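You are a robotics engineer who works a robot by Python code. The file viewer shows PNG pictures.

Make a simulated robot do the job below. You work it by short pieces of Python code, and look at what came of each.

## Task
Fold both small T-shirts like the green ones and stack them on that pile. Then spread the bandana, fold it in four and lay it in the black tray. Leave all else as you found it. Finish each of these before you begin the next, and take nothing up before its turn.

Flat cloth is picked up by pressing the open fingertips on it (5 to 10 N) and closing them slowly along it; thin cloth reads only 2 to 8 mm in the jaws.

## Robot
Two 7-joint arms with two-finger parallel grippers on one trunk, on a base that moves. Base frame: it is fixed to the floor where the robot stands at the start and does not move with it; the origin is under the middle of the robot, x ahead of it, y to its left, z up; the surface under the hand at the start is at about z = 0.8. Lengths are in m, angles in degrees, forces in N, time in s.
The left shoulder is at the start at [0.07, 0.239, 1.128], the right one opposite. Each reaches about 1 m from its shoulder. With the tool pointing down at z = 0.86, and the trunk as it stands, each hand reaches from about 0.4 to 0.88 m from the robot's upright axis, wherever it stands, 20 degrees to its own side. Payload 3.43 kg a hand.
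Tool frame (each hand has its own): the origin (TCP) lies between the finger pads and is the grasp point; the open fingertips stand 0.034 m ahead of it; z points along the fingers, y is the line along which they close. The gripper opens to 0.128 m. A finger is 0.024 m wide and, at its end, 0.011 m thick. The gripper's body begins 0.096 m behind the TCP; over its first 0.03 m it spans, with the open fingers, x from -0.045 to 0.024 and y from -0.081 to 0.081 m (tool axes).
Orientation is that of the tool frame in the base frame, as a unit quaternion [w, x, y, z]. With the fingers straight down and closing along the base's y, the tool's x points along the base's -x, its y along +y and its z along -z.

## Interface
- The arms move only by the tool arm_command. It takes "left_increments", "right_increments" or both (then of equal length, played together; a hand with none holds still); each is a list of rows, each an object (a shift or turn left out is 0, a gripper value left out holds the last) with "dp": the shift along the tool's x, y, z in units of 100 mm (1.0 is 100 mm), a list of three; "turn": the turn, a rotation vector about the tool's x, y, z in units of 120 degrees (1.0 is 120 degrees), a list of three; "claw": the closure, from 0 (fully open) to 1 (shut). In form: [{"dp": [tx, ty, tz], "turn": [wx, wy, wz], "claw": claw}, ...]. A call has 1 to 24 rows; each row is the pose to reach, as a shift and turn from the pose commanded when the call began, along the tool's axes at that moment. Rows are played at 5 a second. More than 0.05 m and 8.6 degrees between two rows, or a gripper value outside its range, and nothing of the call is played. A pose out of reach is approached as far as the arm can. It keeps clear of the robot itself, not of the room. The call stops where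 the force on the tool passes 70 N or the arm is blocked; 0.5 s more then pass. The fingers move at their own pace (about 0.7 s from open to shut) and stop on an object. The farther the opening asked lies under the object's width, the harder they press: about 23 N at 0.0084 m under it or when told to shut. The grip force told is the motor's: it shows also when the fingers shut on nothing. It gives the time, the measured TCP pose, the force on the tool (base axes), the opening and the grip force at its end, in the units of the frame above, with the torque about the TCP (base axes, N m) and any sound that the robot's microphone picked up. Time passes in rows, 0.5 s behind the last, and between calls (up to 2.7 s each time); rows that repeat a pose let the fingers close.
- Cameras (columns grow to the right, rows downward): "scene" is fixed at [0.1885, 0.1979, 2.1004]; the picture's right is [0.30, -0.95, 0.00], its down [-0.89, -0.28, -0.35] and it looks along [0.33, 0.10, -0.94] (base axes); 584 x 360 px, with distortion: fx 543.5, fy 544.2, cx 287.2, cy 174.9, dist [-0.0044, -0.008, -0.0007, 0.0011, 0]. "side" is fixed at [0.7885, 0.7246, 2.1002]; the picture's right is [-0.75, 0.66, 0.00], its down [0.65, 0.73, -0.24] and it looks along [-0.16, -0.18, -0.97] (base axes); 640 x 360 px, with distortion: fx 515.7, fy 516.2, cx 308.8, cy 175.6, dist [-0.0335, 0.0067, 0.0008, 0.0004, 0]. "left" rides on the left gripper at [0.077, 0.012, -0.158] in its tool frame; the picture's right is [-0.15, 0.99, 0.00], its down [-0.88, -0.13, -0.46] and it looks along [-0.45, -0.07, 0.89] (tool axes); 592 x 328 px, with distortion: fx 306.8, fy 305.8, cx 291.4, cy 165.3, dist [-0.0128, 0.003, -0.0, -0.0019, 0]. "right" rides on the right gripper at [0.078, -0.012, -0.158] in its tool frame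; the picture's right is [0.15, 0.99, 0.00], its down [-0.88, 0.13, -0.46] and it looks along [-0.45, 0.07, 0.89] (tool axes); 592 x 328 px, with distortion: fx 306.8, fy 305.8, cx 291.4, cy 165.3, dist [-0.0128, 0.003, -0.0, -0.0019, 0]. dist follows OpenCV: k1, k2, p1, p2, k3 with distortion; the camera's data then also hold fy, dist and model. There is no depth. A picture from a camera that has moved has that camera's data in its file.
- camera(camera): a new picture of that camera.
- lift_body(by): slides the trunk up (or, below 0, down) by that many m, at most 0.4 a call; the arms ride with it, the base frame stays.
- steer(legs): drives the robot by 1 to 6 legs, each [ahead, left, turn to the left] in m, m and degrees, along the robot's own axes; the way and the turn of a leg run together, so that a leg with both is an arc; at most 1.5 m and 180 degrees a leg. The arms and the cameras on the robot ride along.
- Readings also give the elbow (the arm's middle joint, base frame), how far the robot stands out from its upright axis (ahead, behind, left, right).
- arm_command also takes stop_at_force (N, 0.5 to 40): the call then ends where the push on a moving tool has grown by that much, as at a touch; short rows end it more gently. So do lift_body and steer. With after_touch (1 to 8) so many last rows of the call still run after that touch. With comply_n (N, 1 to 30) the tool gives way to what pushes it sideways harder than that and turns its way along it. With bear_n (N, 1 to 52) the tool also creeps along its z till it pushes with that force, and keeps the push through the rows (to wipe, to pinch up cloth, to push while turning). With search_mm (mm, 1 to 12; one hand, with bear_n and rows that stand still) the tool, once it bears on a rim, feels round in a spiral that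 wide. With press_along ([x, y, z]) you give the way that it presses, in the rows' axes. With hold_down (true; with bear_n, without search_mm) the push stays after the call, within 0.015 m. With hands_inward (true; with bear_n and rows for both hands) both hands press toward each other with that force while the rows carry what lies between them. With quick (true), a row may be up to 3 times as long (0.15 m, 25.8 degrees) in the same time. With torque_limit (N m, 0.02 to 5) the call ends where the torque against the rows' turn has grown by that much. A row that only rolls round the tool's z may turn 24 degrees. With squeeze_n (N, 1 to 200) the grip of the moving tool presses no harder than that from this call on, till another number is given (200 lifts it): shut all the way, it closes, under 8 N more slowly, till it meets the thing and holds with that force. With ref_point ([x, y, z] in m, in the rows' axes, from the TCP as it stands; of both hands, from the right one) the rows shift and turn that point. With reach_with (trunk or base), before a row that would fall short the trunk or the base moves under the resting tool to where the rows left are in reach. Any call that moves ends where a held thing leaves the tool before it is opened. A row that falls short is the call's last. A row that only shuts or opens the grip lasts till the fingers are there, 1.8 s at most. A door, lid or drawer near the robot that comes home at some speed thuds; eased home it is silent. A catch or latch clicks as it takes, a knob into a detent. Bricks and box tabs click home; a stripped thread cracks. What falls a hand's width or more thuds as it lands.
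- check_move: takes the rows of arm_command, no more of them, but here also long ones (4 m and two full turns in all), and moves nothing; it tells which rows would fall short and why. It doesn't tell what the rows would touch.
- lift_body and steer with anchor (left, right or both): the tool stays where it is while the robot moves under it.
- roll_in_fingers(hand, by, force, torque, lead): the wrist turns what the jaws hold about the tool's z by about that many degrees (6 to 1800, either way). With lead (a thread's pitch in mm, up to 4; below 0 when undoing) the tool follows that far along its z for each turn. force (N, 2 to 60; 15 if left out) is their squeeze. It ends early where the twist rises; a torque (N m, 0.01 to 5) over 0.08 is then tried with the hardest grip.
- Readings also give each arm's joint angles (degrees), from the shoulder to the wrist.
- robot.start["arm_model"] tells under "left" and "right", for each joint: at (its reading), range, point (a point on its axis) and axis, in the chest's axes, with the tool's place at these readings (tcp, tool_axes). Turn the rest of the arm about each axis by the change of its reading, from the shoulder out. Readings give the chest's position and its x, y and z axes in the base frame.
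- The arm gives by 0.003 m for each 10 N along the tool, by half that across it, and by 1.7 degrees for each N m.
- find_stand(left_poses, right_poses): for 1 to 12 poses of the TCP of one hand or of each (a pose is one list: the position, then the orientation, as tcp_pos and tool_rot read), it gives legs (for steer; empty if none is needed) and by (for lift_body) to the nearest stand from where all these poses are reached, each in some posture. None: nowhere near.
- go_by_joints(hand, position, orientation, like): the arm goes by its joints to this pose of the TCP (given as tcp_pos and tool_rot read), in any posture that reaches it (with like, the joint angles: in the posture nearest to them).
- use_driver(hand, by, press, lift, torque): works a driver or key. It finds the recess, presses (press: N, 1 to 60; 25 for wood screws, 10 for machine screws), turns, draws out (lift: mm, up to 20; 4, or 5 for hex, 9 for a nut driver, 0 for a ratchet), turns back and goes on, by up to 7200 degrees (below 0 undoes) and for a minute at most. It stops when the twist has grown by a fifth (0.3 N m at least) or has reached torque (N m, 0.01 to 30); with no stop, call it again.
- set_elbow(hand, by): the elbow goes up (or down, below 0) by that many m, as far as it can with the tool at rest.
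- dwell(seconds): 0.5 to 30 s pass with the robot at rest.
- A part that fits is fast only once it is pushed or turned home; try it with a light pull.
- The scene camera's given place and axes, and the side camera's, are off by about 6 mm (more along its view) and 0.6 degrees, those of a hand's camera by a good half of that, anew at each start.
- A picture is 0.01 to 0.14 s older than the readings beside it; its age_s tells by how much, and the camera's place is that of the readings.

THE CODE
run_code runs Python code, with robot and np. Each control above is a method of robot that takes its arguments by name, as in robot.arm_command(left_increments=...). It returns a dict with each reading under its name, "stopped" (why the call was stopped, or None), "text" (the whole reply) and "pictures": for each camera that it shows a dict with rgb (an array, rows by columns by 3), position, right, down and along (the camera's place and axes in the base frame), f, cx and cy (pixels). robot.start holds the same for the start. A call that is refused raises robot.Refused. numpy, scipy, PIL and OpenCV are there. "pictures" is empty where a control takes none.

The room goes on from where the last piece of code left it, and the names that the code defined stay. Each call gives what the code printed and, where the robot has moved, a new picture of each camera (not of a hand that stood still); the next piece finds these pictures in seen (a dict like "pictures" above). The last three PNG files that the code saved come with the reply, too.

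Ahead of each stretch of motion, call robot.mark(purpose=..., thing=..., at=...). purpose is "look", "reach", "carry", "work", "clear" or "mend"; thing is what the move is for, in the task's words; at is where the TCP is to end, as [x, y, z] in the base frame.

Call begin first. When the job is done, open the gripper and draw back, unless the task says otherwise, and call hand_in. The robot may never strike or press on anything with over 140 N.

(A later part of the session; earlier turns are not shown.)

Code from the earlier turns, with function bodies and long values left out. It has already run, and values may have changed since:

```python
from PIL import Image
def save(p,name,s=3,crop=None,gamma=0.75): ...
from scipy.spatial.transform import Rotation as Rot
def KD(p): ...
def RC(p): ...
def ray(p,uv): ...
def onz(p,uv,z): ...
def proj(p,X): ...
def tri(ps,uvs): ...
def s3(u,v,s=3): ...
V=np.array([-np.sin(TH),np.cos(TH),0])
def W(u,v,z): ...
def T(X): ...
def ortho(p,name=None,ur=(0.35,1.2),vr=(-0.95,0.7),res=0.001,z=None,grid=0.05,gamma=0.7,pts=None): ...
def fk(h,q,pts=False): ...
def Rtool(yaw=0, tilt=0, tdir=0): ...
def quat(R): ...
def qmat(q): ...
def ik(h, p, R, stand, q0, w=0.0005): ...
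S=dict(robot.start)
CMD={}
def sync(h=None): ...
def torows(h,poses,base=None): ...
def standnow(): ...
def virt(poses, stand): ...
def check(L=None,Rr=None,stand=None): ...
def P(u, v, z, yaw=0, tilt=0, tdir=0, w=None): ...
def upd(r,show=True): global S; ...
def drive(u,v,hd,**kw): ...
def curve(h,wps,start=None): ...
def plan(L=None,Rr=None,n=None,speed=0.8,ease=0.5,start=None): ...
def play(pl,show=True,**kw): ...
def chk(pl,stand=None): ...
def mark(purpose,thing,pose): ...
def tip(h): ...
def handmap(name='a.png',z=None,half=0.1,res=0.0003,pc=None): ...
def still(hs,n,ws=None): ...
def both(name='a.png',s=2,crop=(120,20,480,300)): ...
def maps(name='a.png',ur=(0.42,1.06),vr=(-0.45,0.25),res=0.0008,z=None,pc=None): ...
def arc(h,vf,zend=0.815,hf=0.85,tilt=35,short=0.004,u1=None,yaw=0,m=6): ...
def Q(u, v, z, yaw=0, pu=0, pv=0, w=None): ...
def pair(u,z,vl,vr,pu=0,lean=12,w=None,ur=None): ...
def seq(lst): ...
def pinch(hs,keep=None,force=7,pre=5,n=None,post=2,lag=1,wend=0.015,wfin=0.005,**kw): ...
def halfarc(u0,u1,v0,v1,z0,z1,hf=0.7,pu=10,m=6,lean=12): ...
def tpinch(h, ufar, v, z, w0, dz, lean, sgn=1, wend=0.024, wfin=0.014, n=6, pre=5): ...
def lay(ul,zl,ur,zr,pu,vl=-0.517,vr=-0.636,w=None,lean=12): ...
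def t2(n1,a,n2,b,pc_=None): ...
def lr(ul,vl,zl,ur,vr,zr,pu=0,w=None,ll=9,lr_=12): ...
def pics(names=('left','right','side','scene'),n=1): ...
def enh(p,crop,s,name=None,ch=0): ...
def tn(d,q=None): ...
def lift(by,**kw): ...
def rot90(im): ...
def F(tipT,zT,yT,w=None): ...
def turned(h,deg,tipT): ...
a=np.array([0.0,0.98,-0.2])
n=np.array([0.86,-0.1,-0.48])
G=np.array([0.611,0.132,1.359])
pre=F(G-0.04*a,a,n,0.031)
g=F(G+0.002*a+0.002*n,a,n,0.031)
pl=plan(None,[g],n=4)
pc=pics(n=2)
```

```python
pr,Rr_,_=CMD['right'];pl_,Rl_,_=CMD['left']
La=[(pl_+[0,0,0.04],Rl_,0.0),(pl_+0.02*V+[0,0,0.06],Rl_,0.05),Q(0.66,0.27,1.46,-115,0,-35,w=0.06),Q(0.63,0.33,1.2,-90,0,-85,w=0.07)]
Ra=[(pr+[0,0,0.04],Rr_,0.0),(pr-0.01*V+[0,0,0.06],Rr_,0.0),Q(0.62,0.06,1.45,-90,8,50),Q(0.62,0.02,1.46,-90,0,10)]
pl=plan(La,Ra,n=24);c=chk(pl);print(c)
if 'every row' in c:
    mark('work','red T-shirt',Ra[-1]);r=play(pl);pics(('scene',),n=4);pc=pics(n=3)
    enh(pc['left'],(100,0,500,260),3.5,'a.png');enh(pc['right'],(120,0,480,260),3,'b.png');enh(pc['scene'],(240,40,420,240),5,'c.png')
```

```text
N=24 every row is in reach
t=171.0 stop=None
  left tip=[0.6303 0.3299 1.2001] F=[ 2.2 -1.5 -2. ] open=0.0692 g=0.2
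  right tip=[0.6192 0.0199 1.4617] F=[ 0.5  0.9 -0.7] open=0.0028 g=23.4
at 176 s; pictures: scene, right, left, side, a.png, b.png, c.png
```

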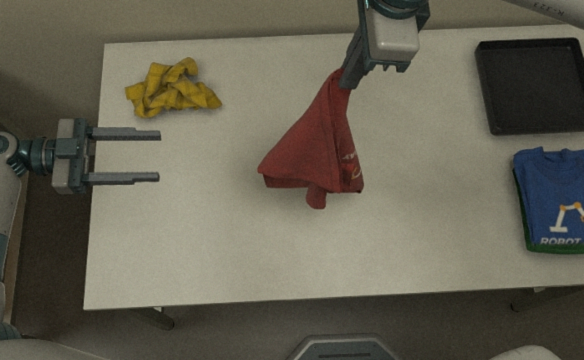

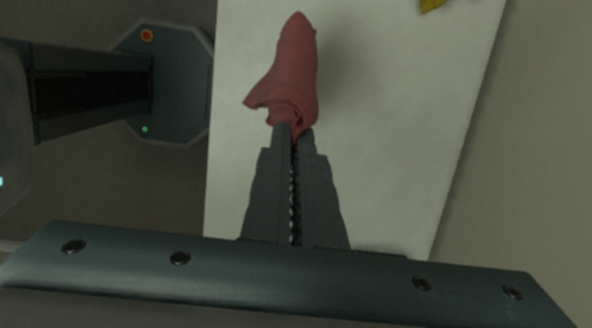

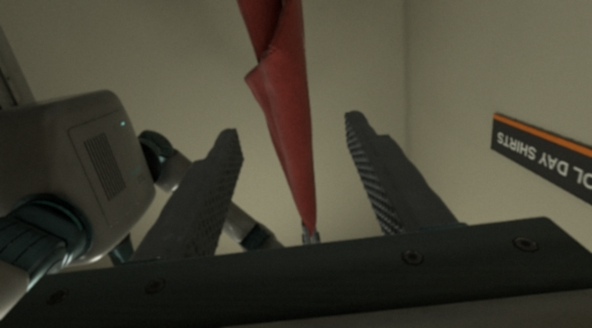

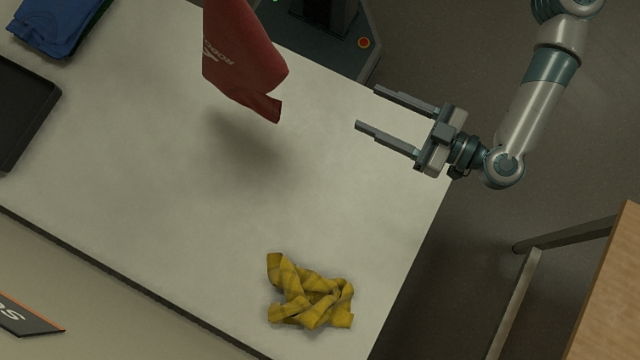

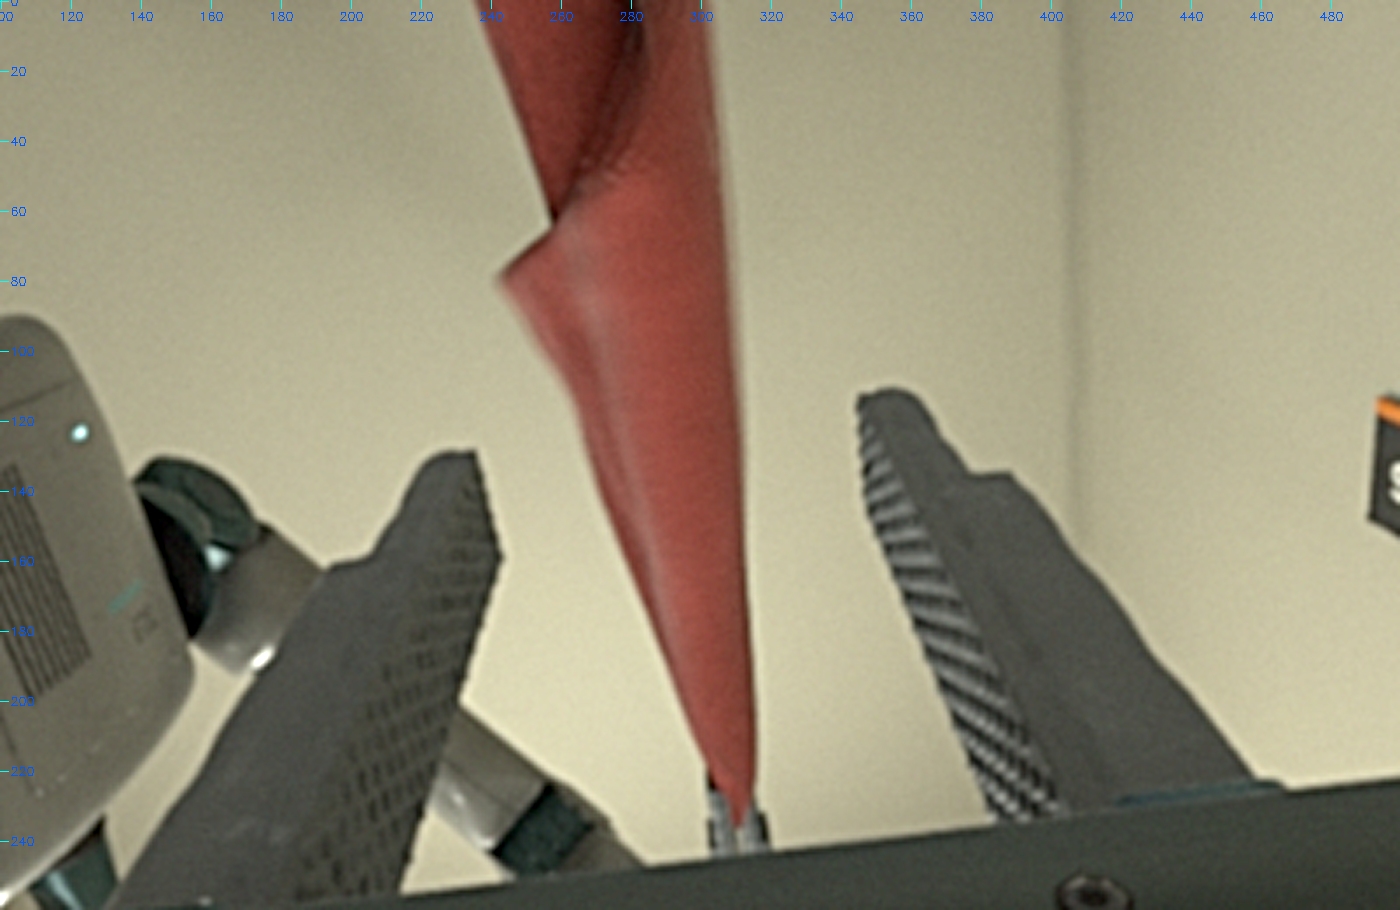

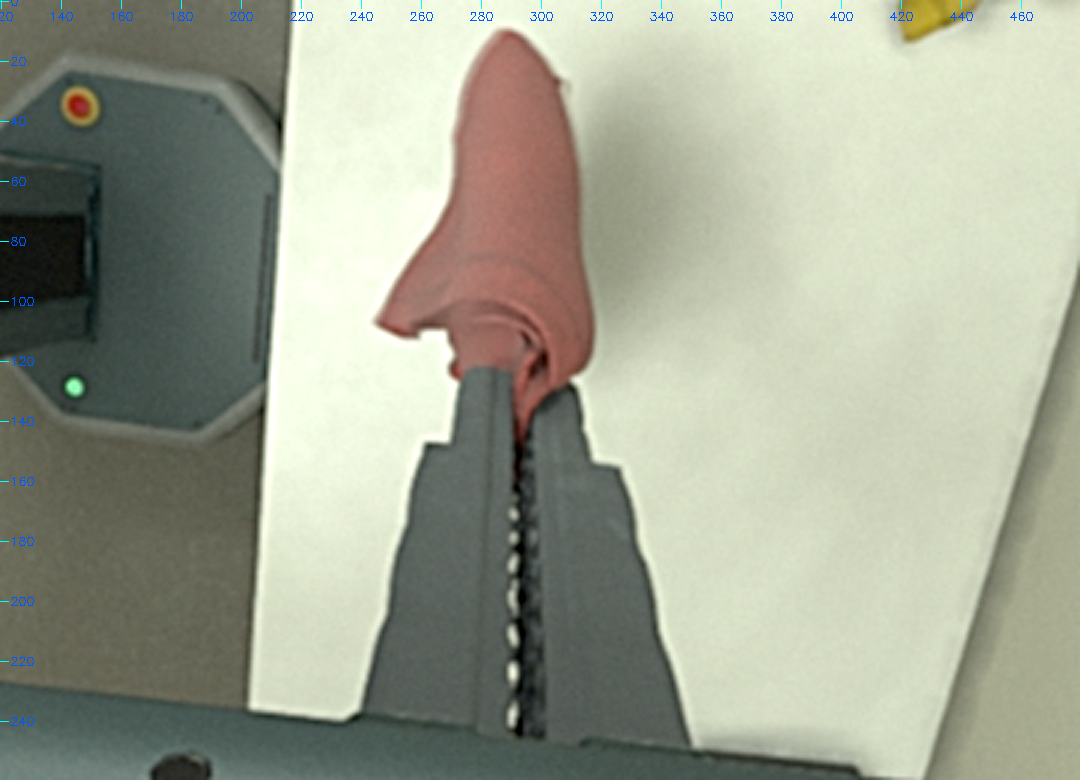

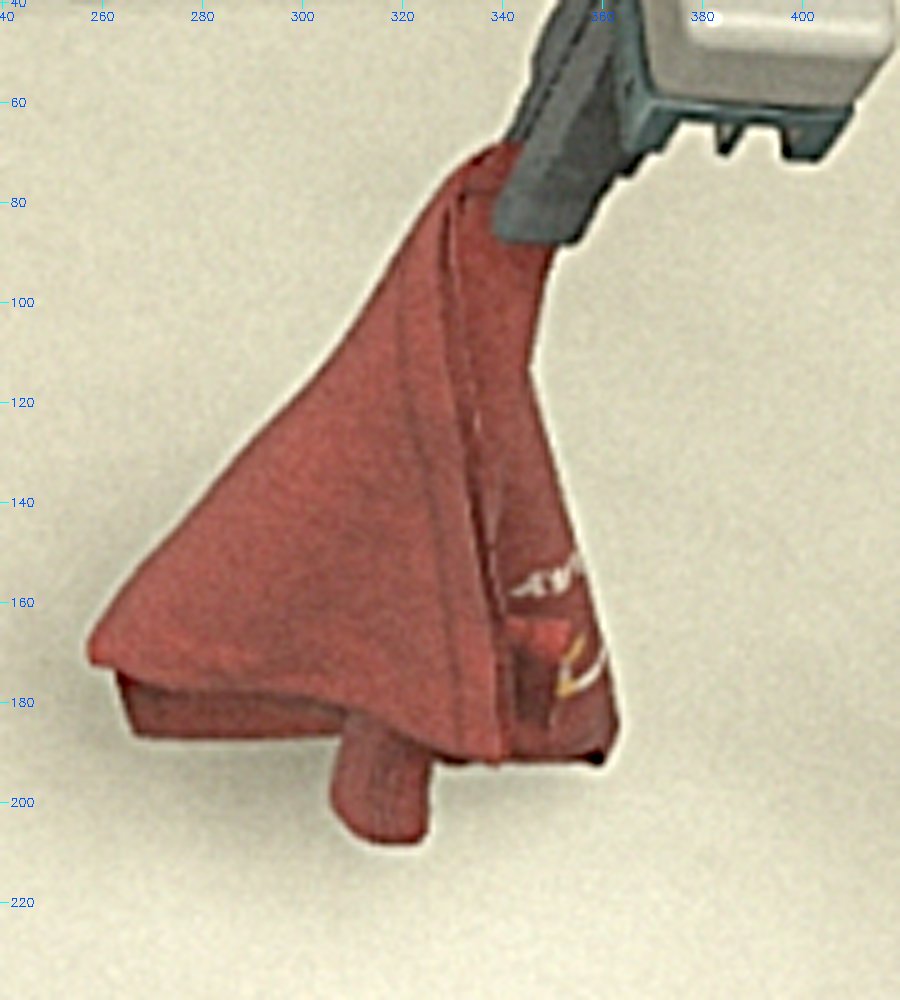

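```python
pc=pics(n=3)
enh(pc['left'],(200,0,340,140),6,'a.png');enh(pc['scene'],(250,130,380,220),8,'b.png');enh(pc['right'],(230,0,330,140),6,'c.png')
print('A',tn({'scene':(340,192),'left':(242,79),'right':(245,107)}))
print('bulge',tn({'scene':(257,170),'right':(289,9),'side':(289,71)}))
```

```text
A (array([0.5515, 0.0073, 1.1821]), [[1.8, -0.8], [3.6, -1.2], [-4.3, -3.5]])
bulge (array([0.6096, 0.1578, 1.1476]), [[0.4, 1.6], [3.0, -0.4], [0.0, -1.0]])
at 176 s; pictures: a.png, b.png, c.png
```

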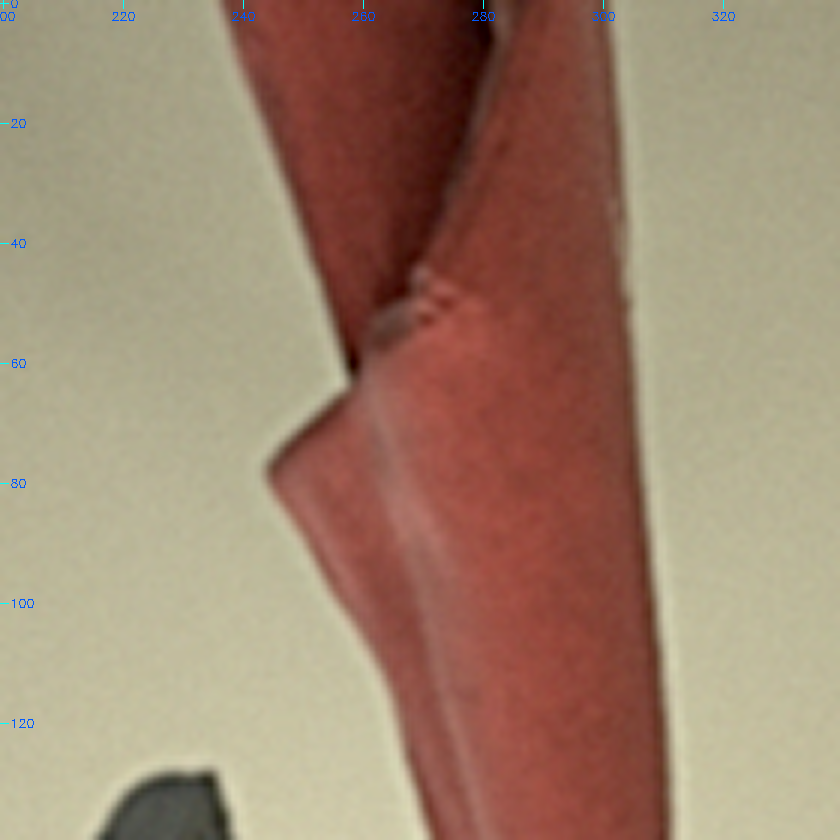

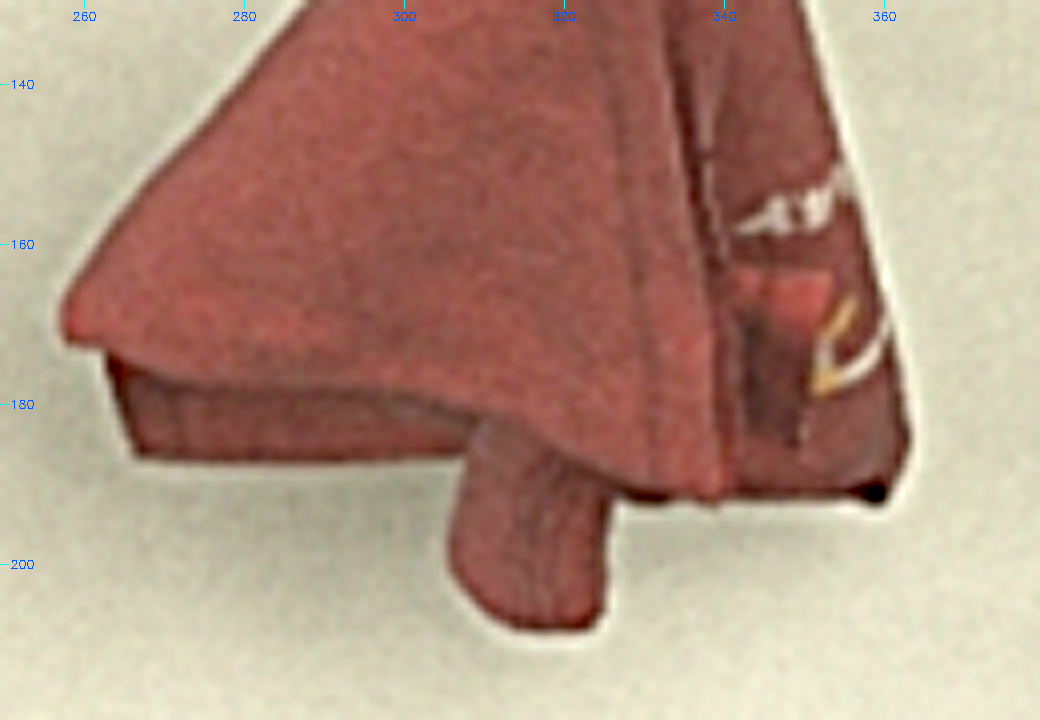

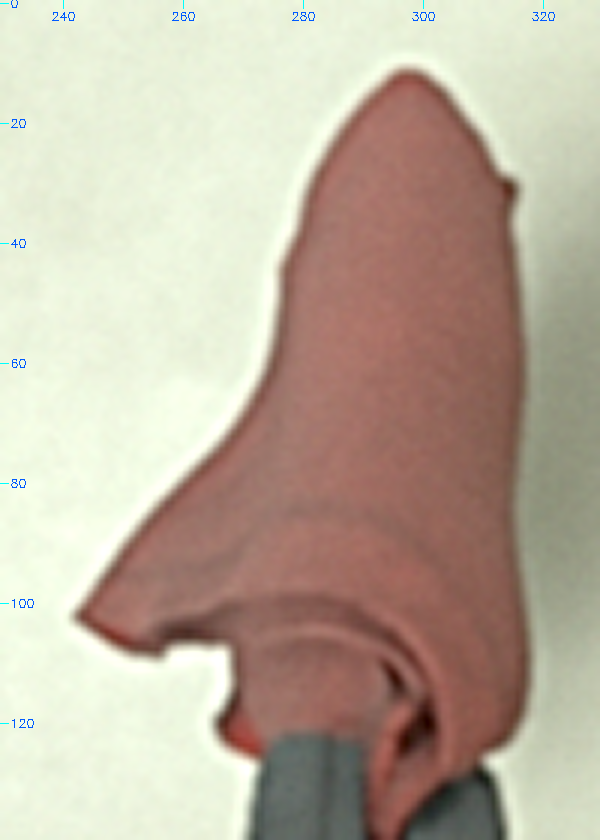

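```python
ang=-120
Ap=np.array([0.62,0.0,1.46])+Rot.from_euler('z',ang,degrees=True).apply([-0.068,-0.013,-0.28]);print(Ap)
az=np.radians(-124+ang+180);a=np.array([np.cos(az),np.sin(az),0.0]);yv=np.array([-a[1],a[0],0.0]);print(a,yv)
Ra=[turned('right',ang/2,(0.62,0.01,1.46)),turned('right',ang,(0.62,0.0,1.46))]
La=[F((0.61,0.27,1.2),(0.25,-0.97,-0.03),(0.97,0.25,0),0.06),F(Ap-0.12*a+[0,0,0.008],a,yv,0.05)]
pl=plan(La,Ra,n=22);c=chk(pl);print(c)
if 'every row' in c:
    mark('reach','red T-shirt',La[-1]);r=play(pl);pics(('scene',),n=6);pc=pics(n=2)
    enh(pc['left'],(150,0,450,240),4,'a.png');enh(pc['right'],(200,0,380,180),5,'b.png');enh(pc['scene'],(240,40,420,240),5,'c.png')
    for k in pc: print(k,proj(pc[k],W(*Ap)))
```

```text
[0.6427 0.0654 1.18  ]
[ 0.4384 -0.8988  0.    ] [0.8988 0.4384 0.    ]
N=22 every row is in reach
t=181.2 stop=None
  left tip=[0.5905 0.1728 1.1884] F=[ 1.  -1.  -1.3] open=0.0510 g=0.0
  right tip=[0.6186 0.0007 1.4615] F=[ 0.1  1.1 -0.9] open=0.0028 g=23.2
left [[291.6176  86.2089]]
right [[243.2281 101.2025]]
side [[238.8182  56.0885]]
scene [[306.0149 146.1701]]
at 182 s; pictures: scene, right, left, side, a.png, b.png, c.png
```

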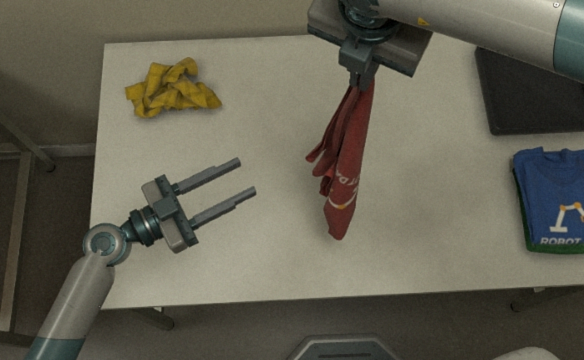

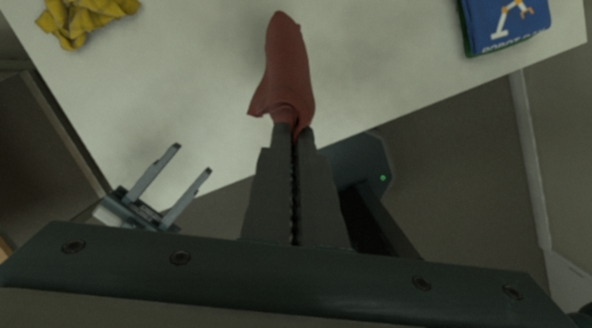

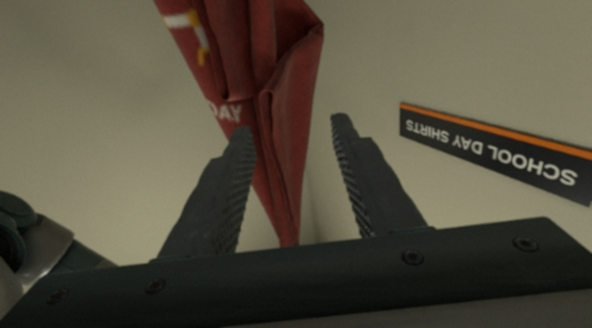

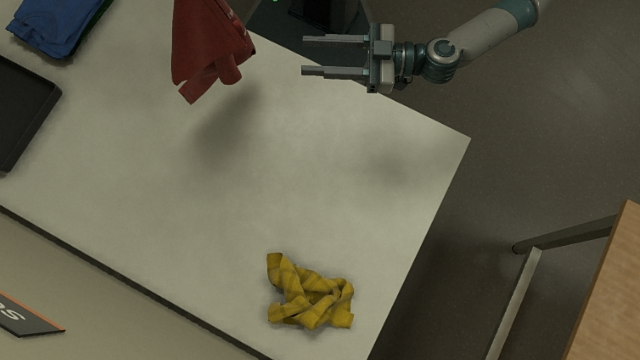

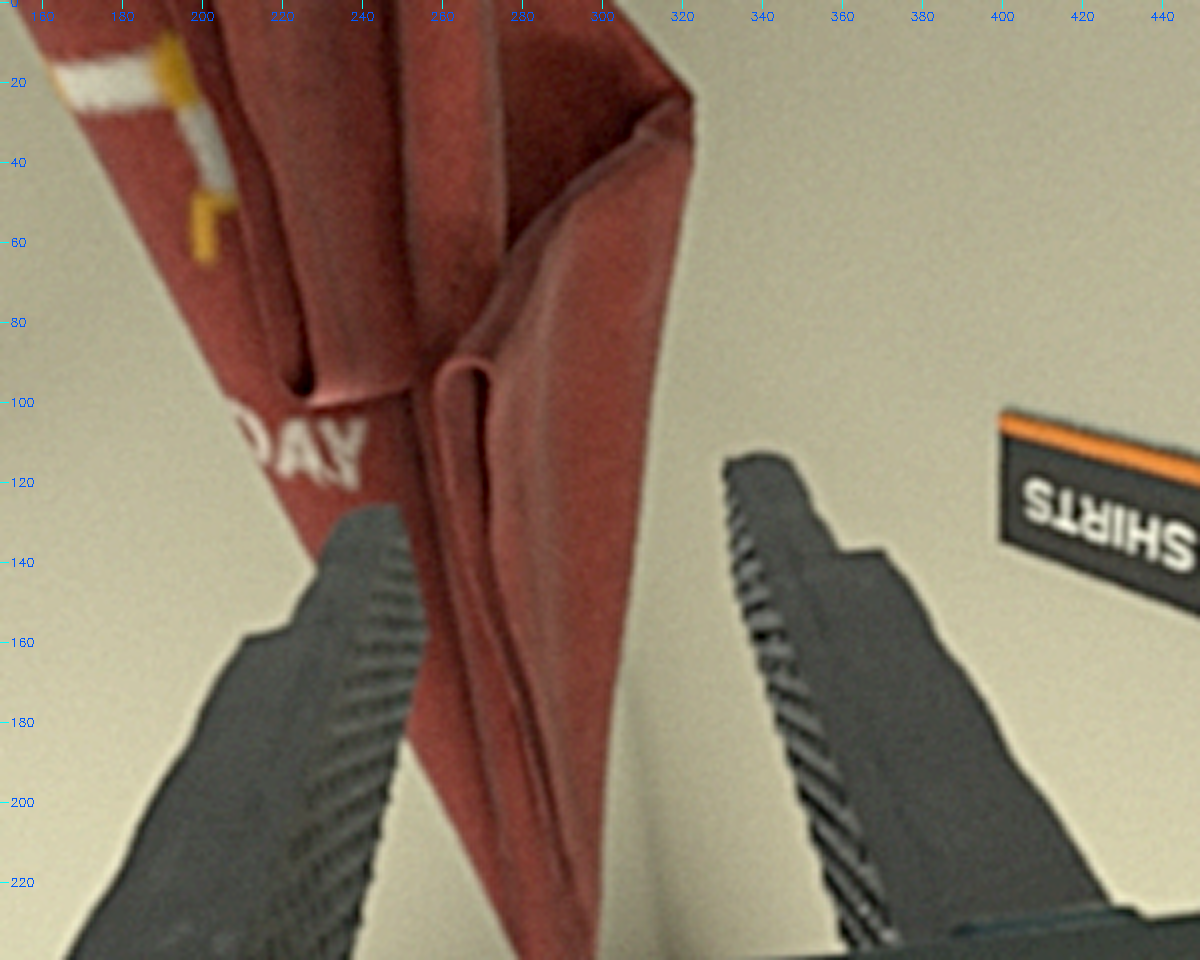

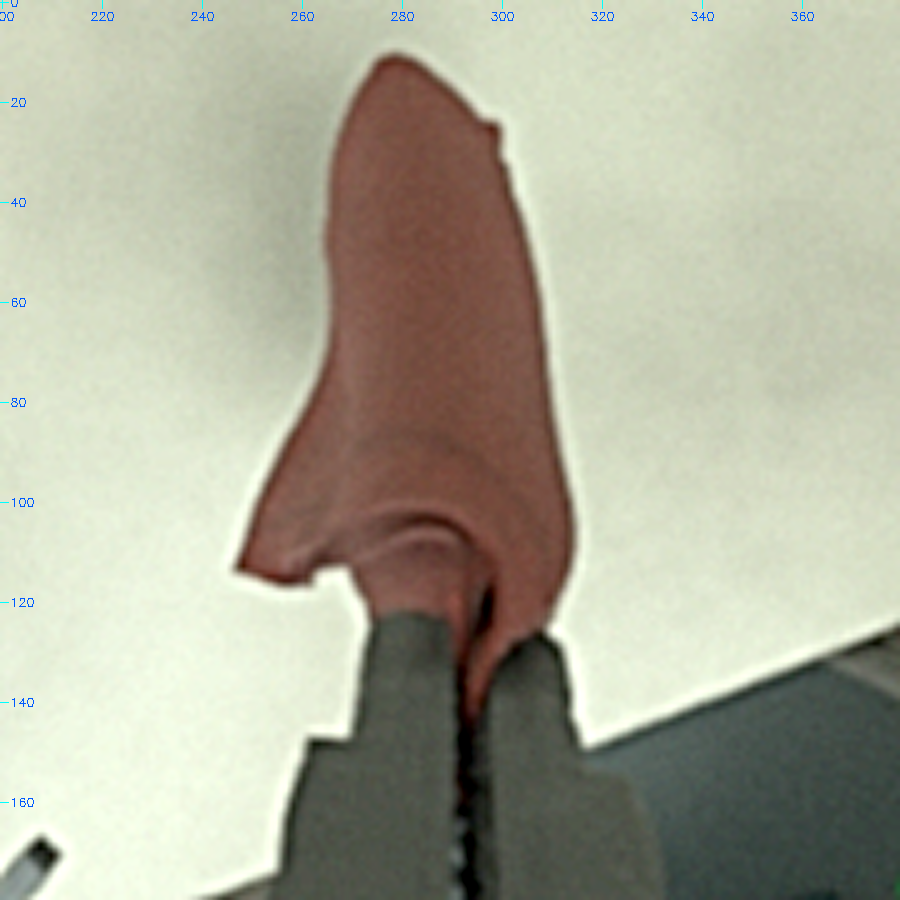

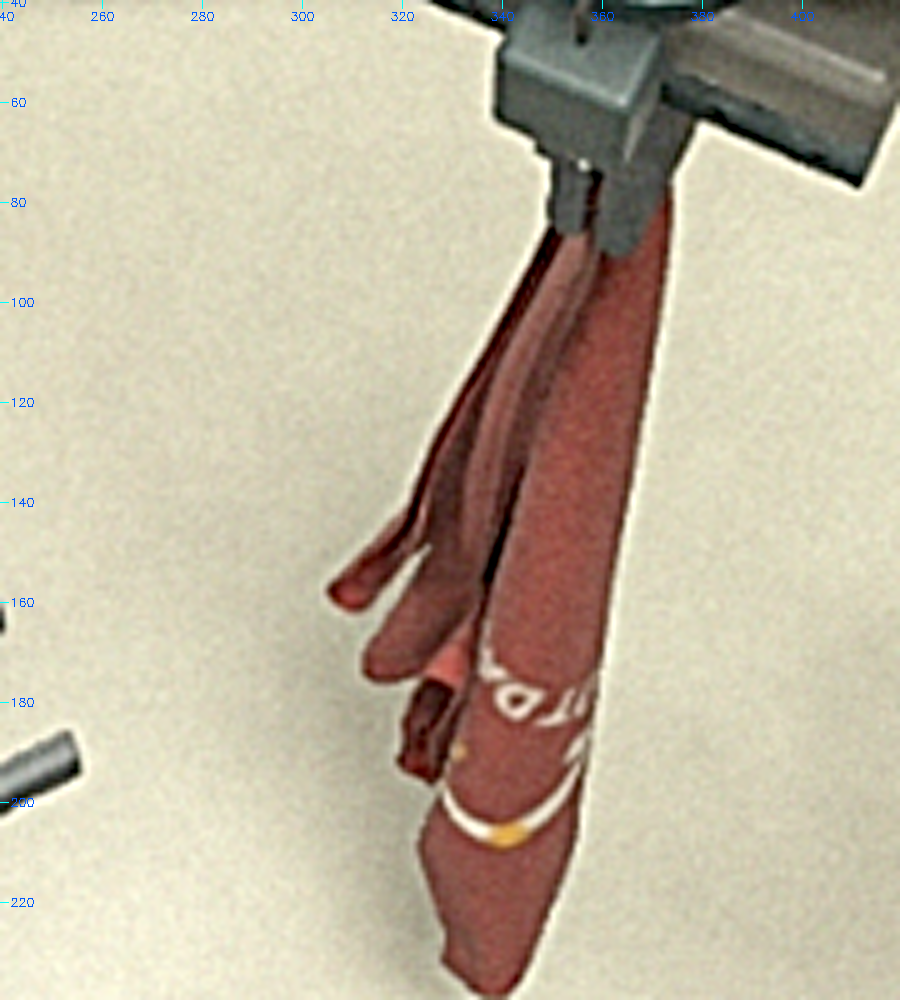

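```python
ims=[];ims2=[]
for i in range(5):
    pc=pics(n=1);ims.append(enh(pc['left'],(230,50,310,150),4));ims2.append(enh(pc['scene'],(290,130,350,205),16/3)[:400,:320])
Image.fromarray(np.vstack([np.hstack(ims),np.hstack(ims2)])).save('a.png')
enh(pc['right'],(230,70,310,140),8,'b.png')
```

```text
at 182 s; pictures: a.png, b.png
```

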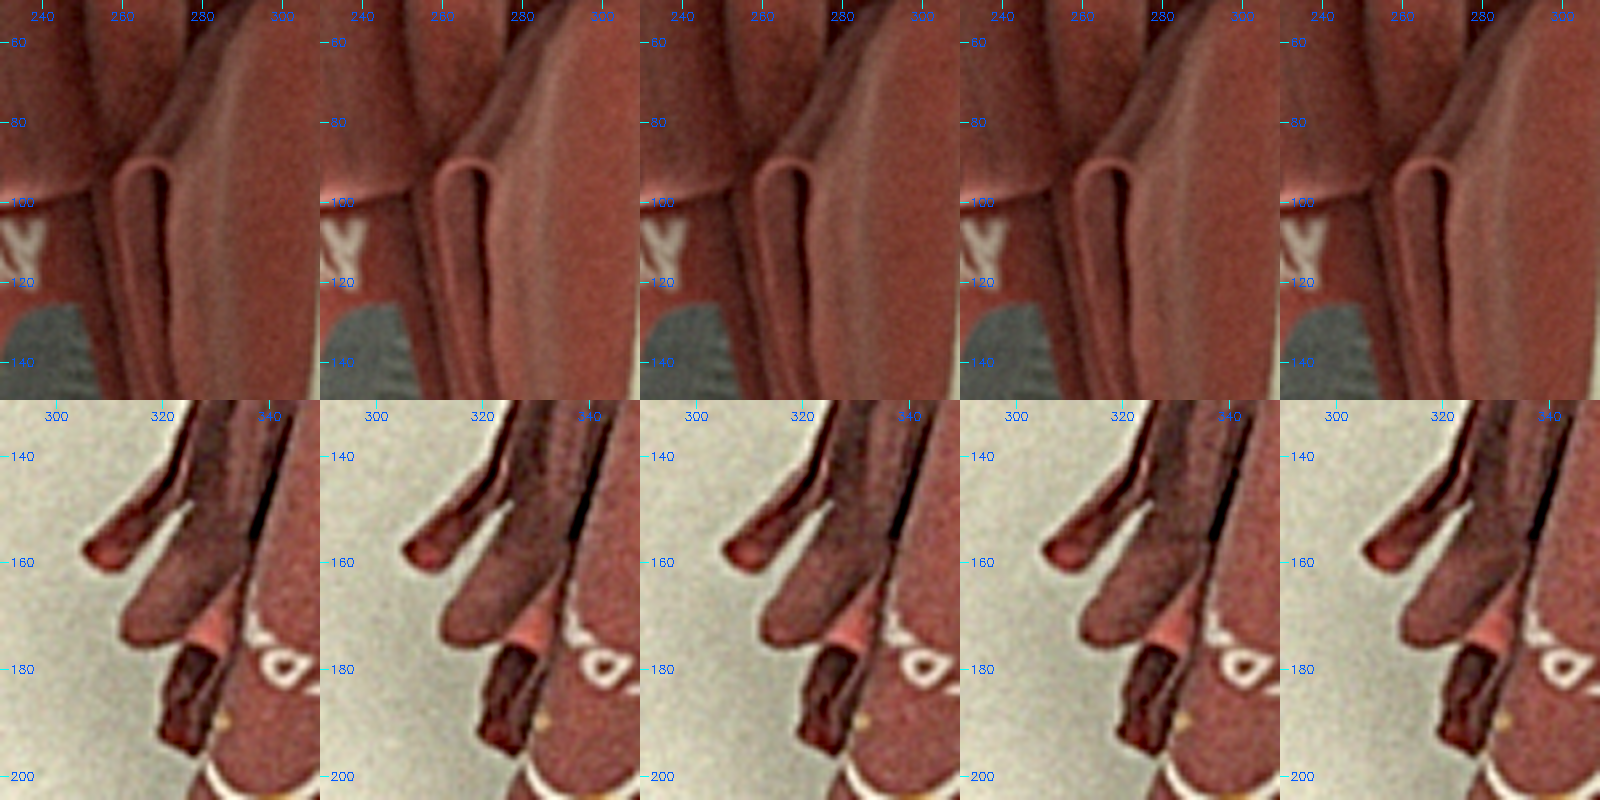

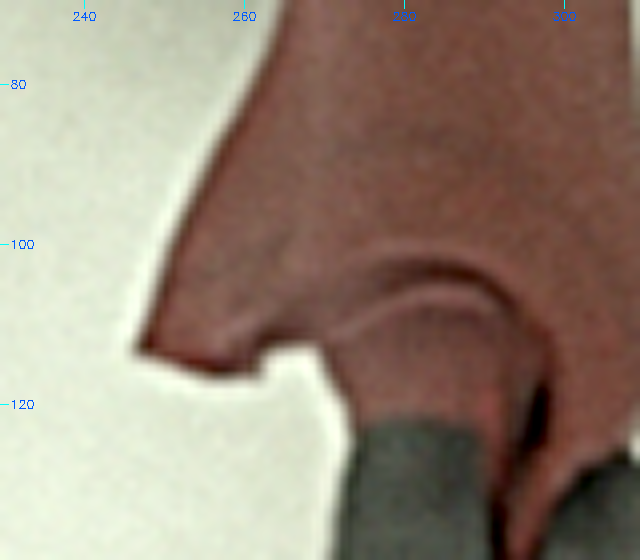

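```python
A_,e=tn({'left':(266,90),'scene':(308,160),'right':(251,114)});print(A_,e)
print(tn({'left':(266,90),'scene':(308,160)}),tn({'left':(266,90),'right':(251,114)}))
print('seam',tn({'left':(291,47),'right':(264,68)}),'nb',tn({'left':(225,98),'scene':(323,193)}))
az=np.radians(-60);a=np.array([np.cos(az),np.sin(az),-0.1]);a/=np.linalg.norm(a);yv=np.array([-a[1],a[0],-0.15])
G=A_+0.022*a+np.array([0,0,0.011])
pre=F(G-0.04*a,a,yv,0.034)
pl=plan([F(G-0.085*a,a,yv,0.038),pre],None,speed=0.5);c=chk(pl);print(c)
if 'every row' in c:
    r=play(pl);pc=pics(n=2)
    enh(pc['left'],(220,40,380,200),6,'a.png');enh(pc['scene'],(260,120,350,210),9,'b.png')
    print(proj(pc['left'],[W(*A_),W(*G)]))
```

```text
[0.6175 0.0628 1.1771] [[1.3, -1.0], [0.2, -0.6], [0.5, 1.5]]
(array([0.616 , 0.0633, 1.1776]), [[0.2, 0.0], [0.0, 0.1]]) (array([0.6183, 0.0618, 1.178 ]), [[1.8, -0.4], [0.8, 0.9]])
seam (array([0.6747, 0.0169, 1.1491]), [[2.7, -0.3], [1.4, 1.4]]) nb (array([0.5657, 0.0434, 1.1749]), [[-13.8, -1.2], [-2.2, -7.0]])
N=5 every row is in reach
t=184.3 stop=None
  left tip=[0.6091 0.0788 1.1899] F=[ 1.  -1.  -1.6] open=0.0342 g=0.0
  right tip=[0.618  0.     1.4613] F=[ 0.1  0.8 -1.1] open=0.0028 g=22.9
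[[293.0719 114.1876]
 [292.8578 119.2974]]
at 185 s; pictures: scene, left, side, a.png, b.png
```

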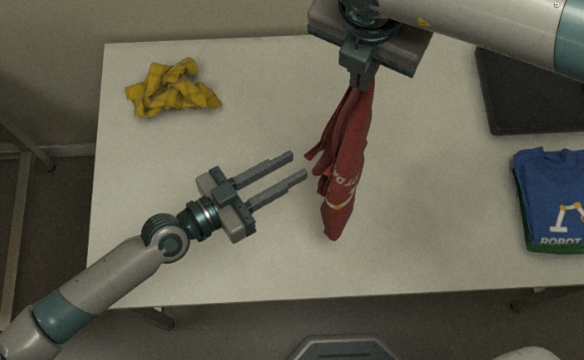

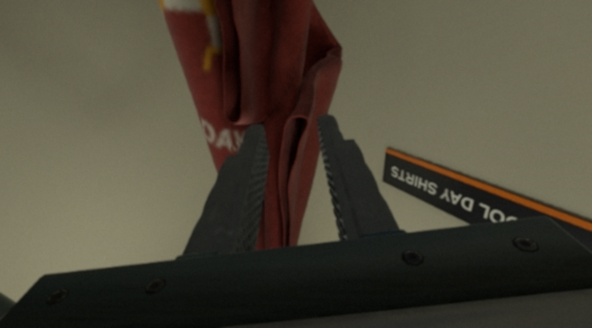

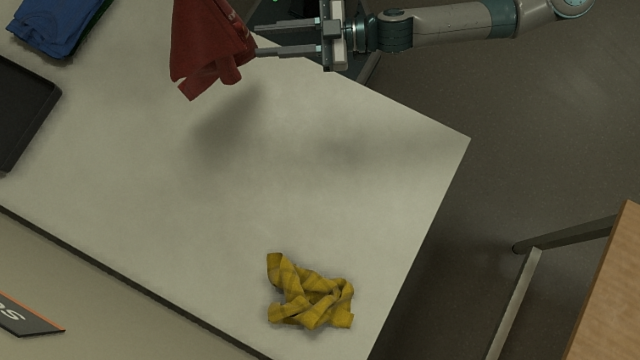

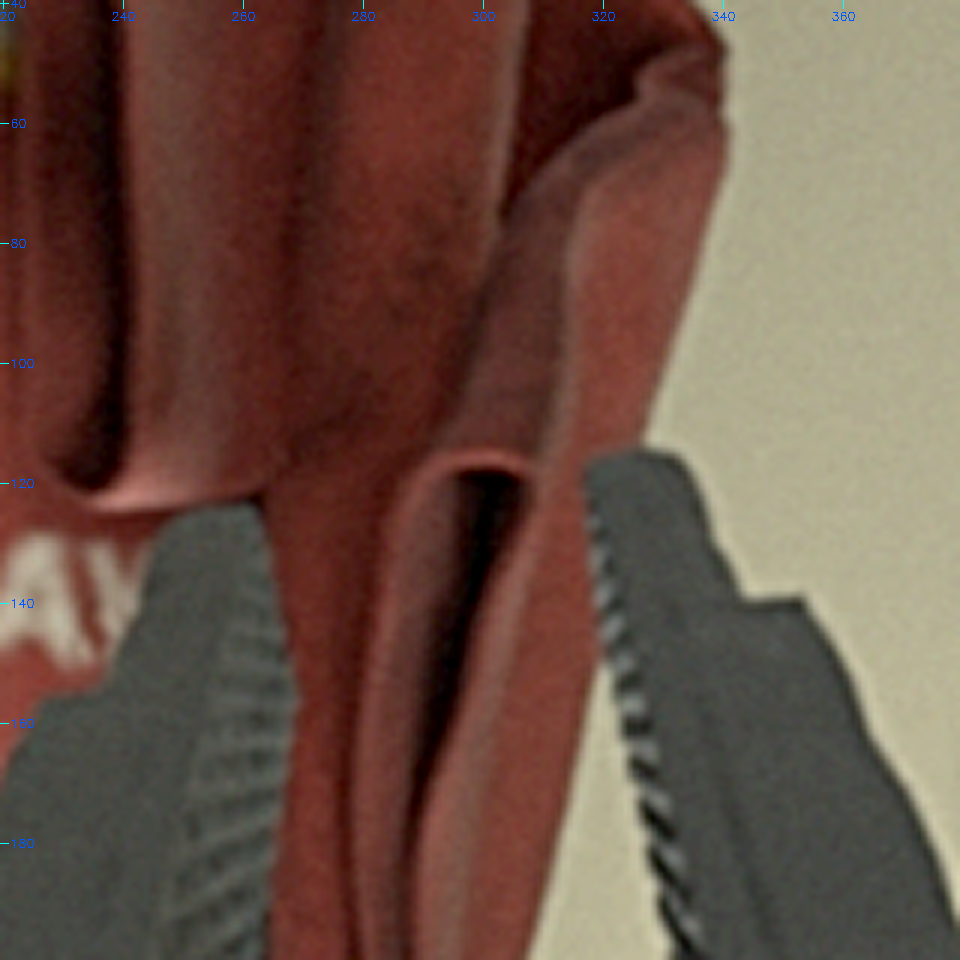

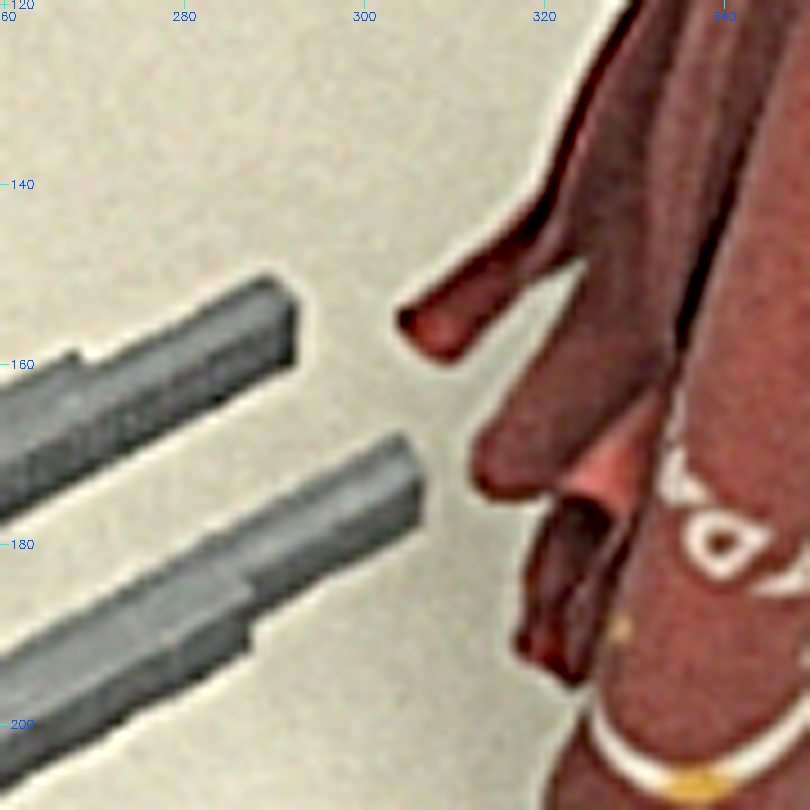

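```python
g=F(G+0.003*a+0.004*yv,a,yv,0.034)
pl=plan([g],None,n=4);pl['left']+=[(g[0],g[1],0.034),(g[0],g[1],0.0),(g[0],g[1],0.0)]
mark('reach','red T-shirt',g);r=play(pl);pc=pics(n=2)
enh(pc['left'],(220,40,380,200),6,'a.png');enh(pc['scene'],(260,110,360,210),8,'b.png')
print(S['left_joint angles'],S['right_joint angles'],standnow())
```

```text
t=187.7 stop=None
  left tip=[0.6341 0.0429 1.1852] F=[ 1.3 -1.3 -1.8] open=0.0028 g=22.6
  right tip=[ 0.6183 -0.      1.4612] F=[-0.7  1.6 -1. ] open=0.0028 g=23.1
[30.0, 66.3, -49.8, 133.0, 74.0, -7.3, -2.5] [152.3, -3.5, -121.4, 80.4, -32.0, 81.8, 89.9] (np.float64(0.10273951755824683), np.float64(-0.07852102604970652), np.float64(-0.3000000000000007), 1.3756)
at 188 s; pictures: scene, left, side, a.png, b.png
```

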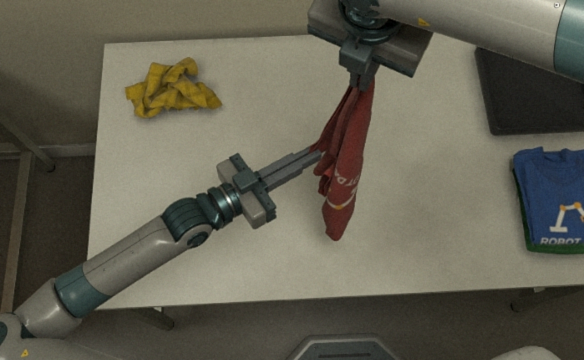

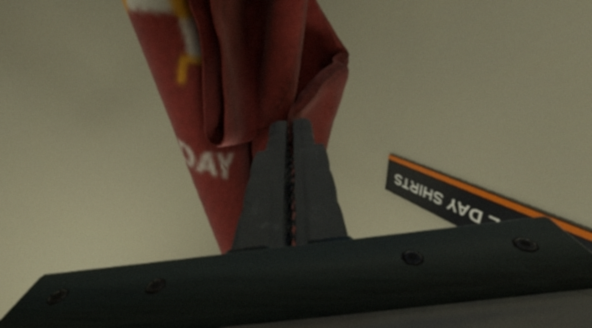

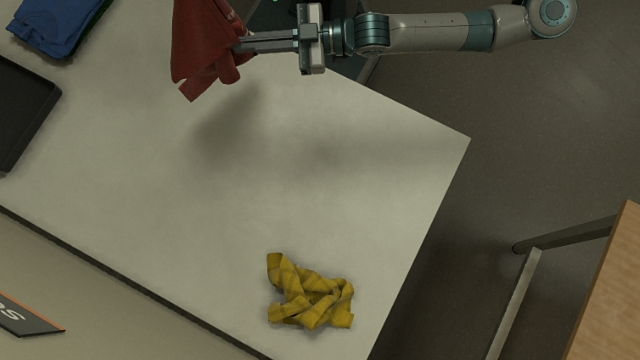

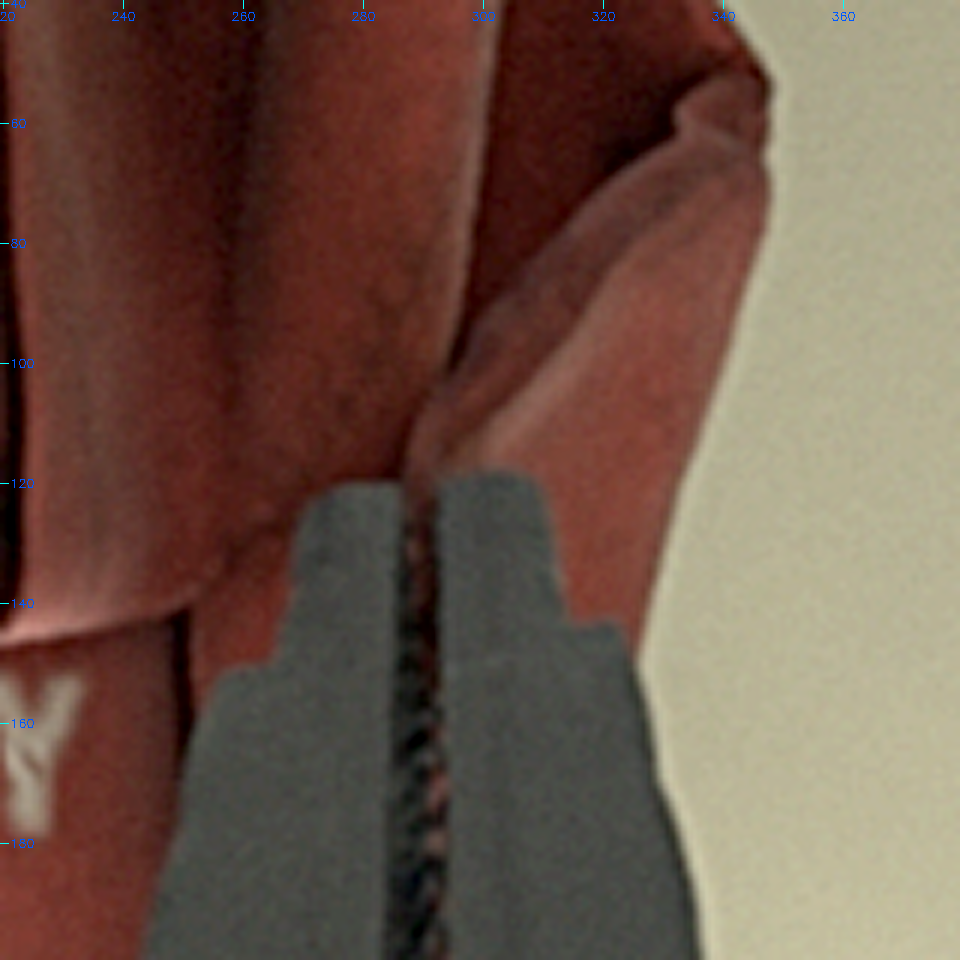

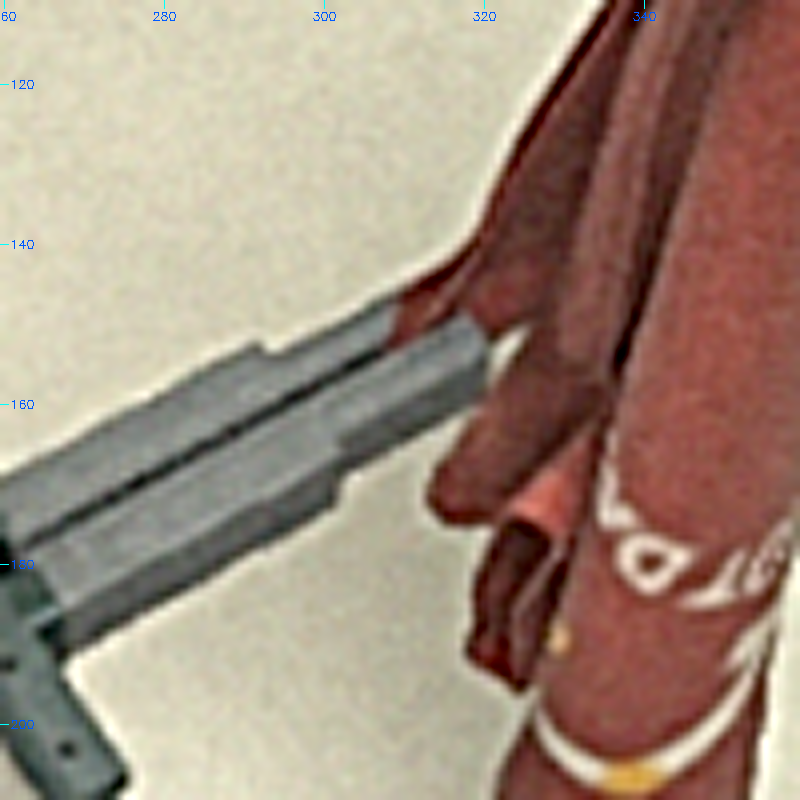

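```python
La=[F((0.62,0.075,1.26),(0.2,-0.72,-0.66),(0.97,0.25,0),0.0),Q(0.62,0.065,1.38,-90,0,-12)]
Ra=[Q(0.62,-0.125,1.43,-150,-4,4),Q(0.62,-0.245,1.38,-90,0,12)]
pl=plan(La,Ra,n=22);c=chk(pl);print(c)
print(np.round([np.linalg.norm(a[0]+0.034*a[1][:,2]-b[0]-0.034*b[1][:,2]) for a,b in zip(pl['left'],pl['right'])],3))
if 'every row' in c:
    mark('work','red T-shirt',La[-1]);r=play(pl);pc=pics(n=2)
    enh(pc['left'],(100,0,500,260),3,'a.png');enh(pc['right'],(100,0,500,260),3,'b.png');enh(pc['scene'],(240,40,584,260),4,'c.png')
```

```text
N=22 every row is in reach
[0.277 0.275 0.271 0.267 0.264 0.262 0.26  0.26  0.26  0.261 0.262 0.265 0.267 0.271 0.274 0.279 0.284 0.29  0.297 0.303 0.308 0.31 ]
t=193.7 stop=None
  left tip=[0.6203 0.0651 1.3796] F=[ 1.7 -0.1 -0.9] open=0.0028 g=23.3
  right tip=[ 0.6204 -0.2446  1.3795] F=[ 0.   0.9 -0.6] open=0.0028 g=22.8
at 195 s; pictures: scene, right, left, side, a.png, b.png, c.png
```

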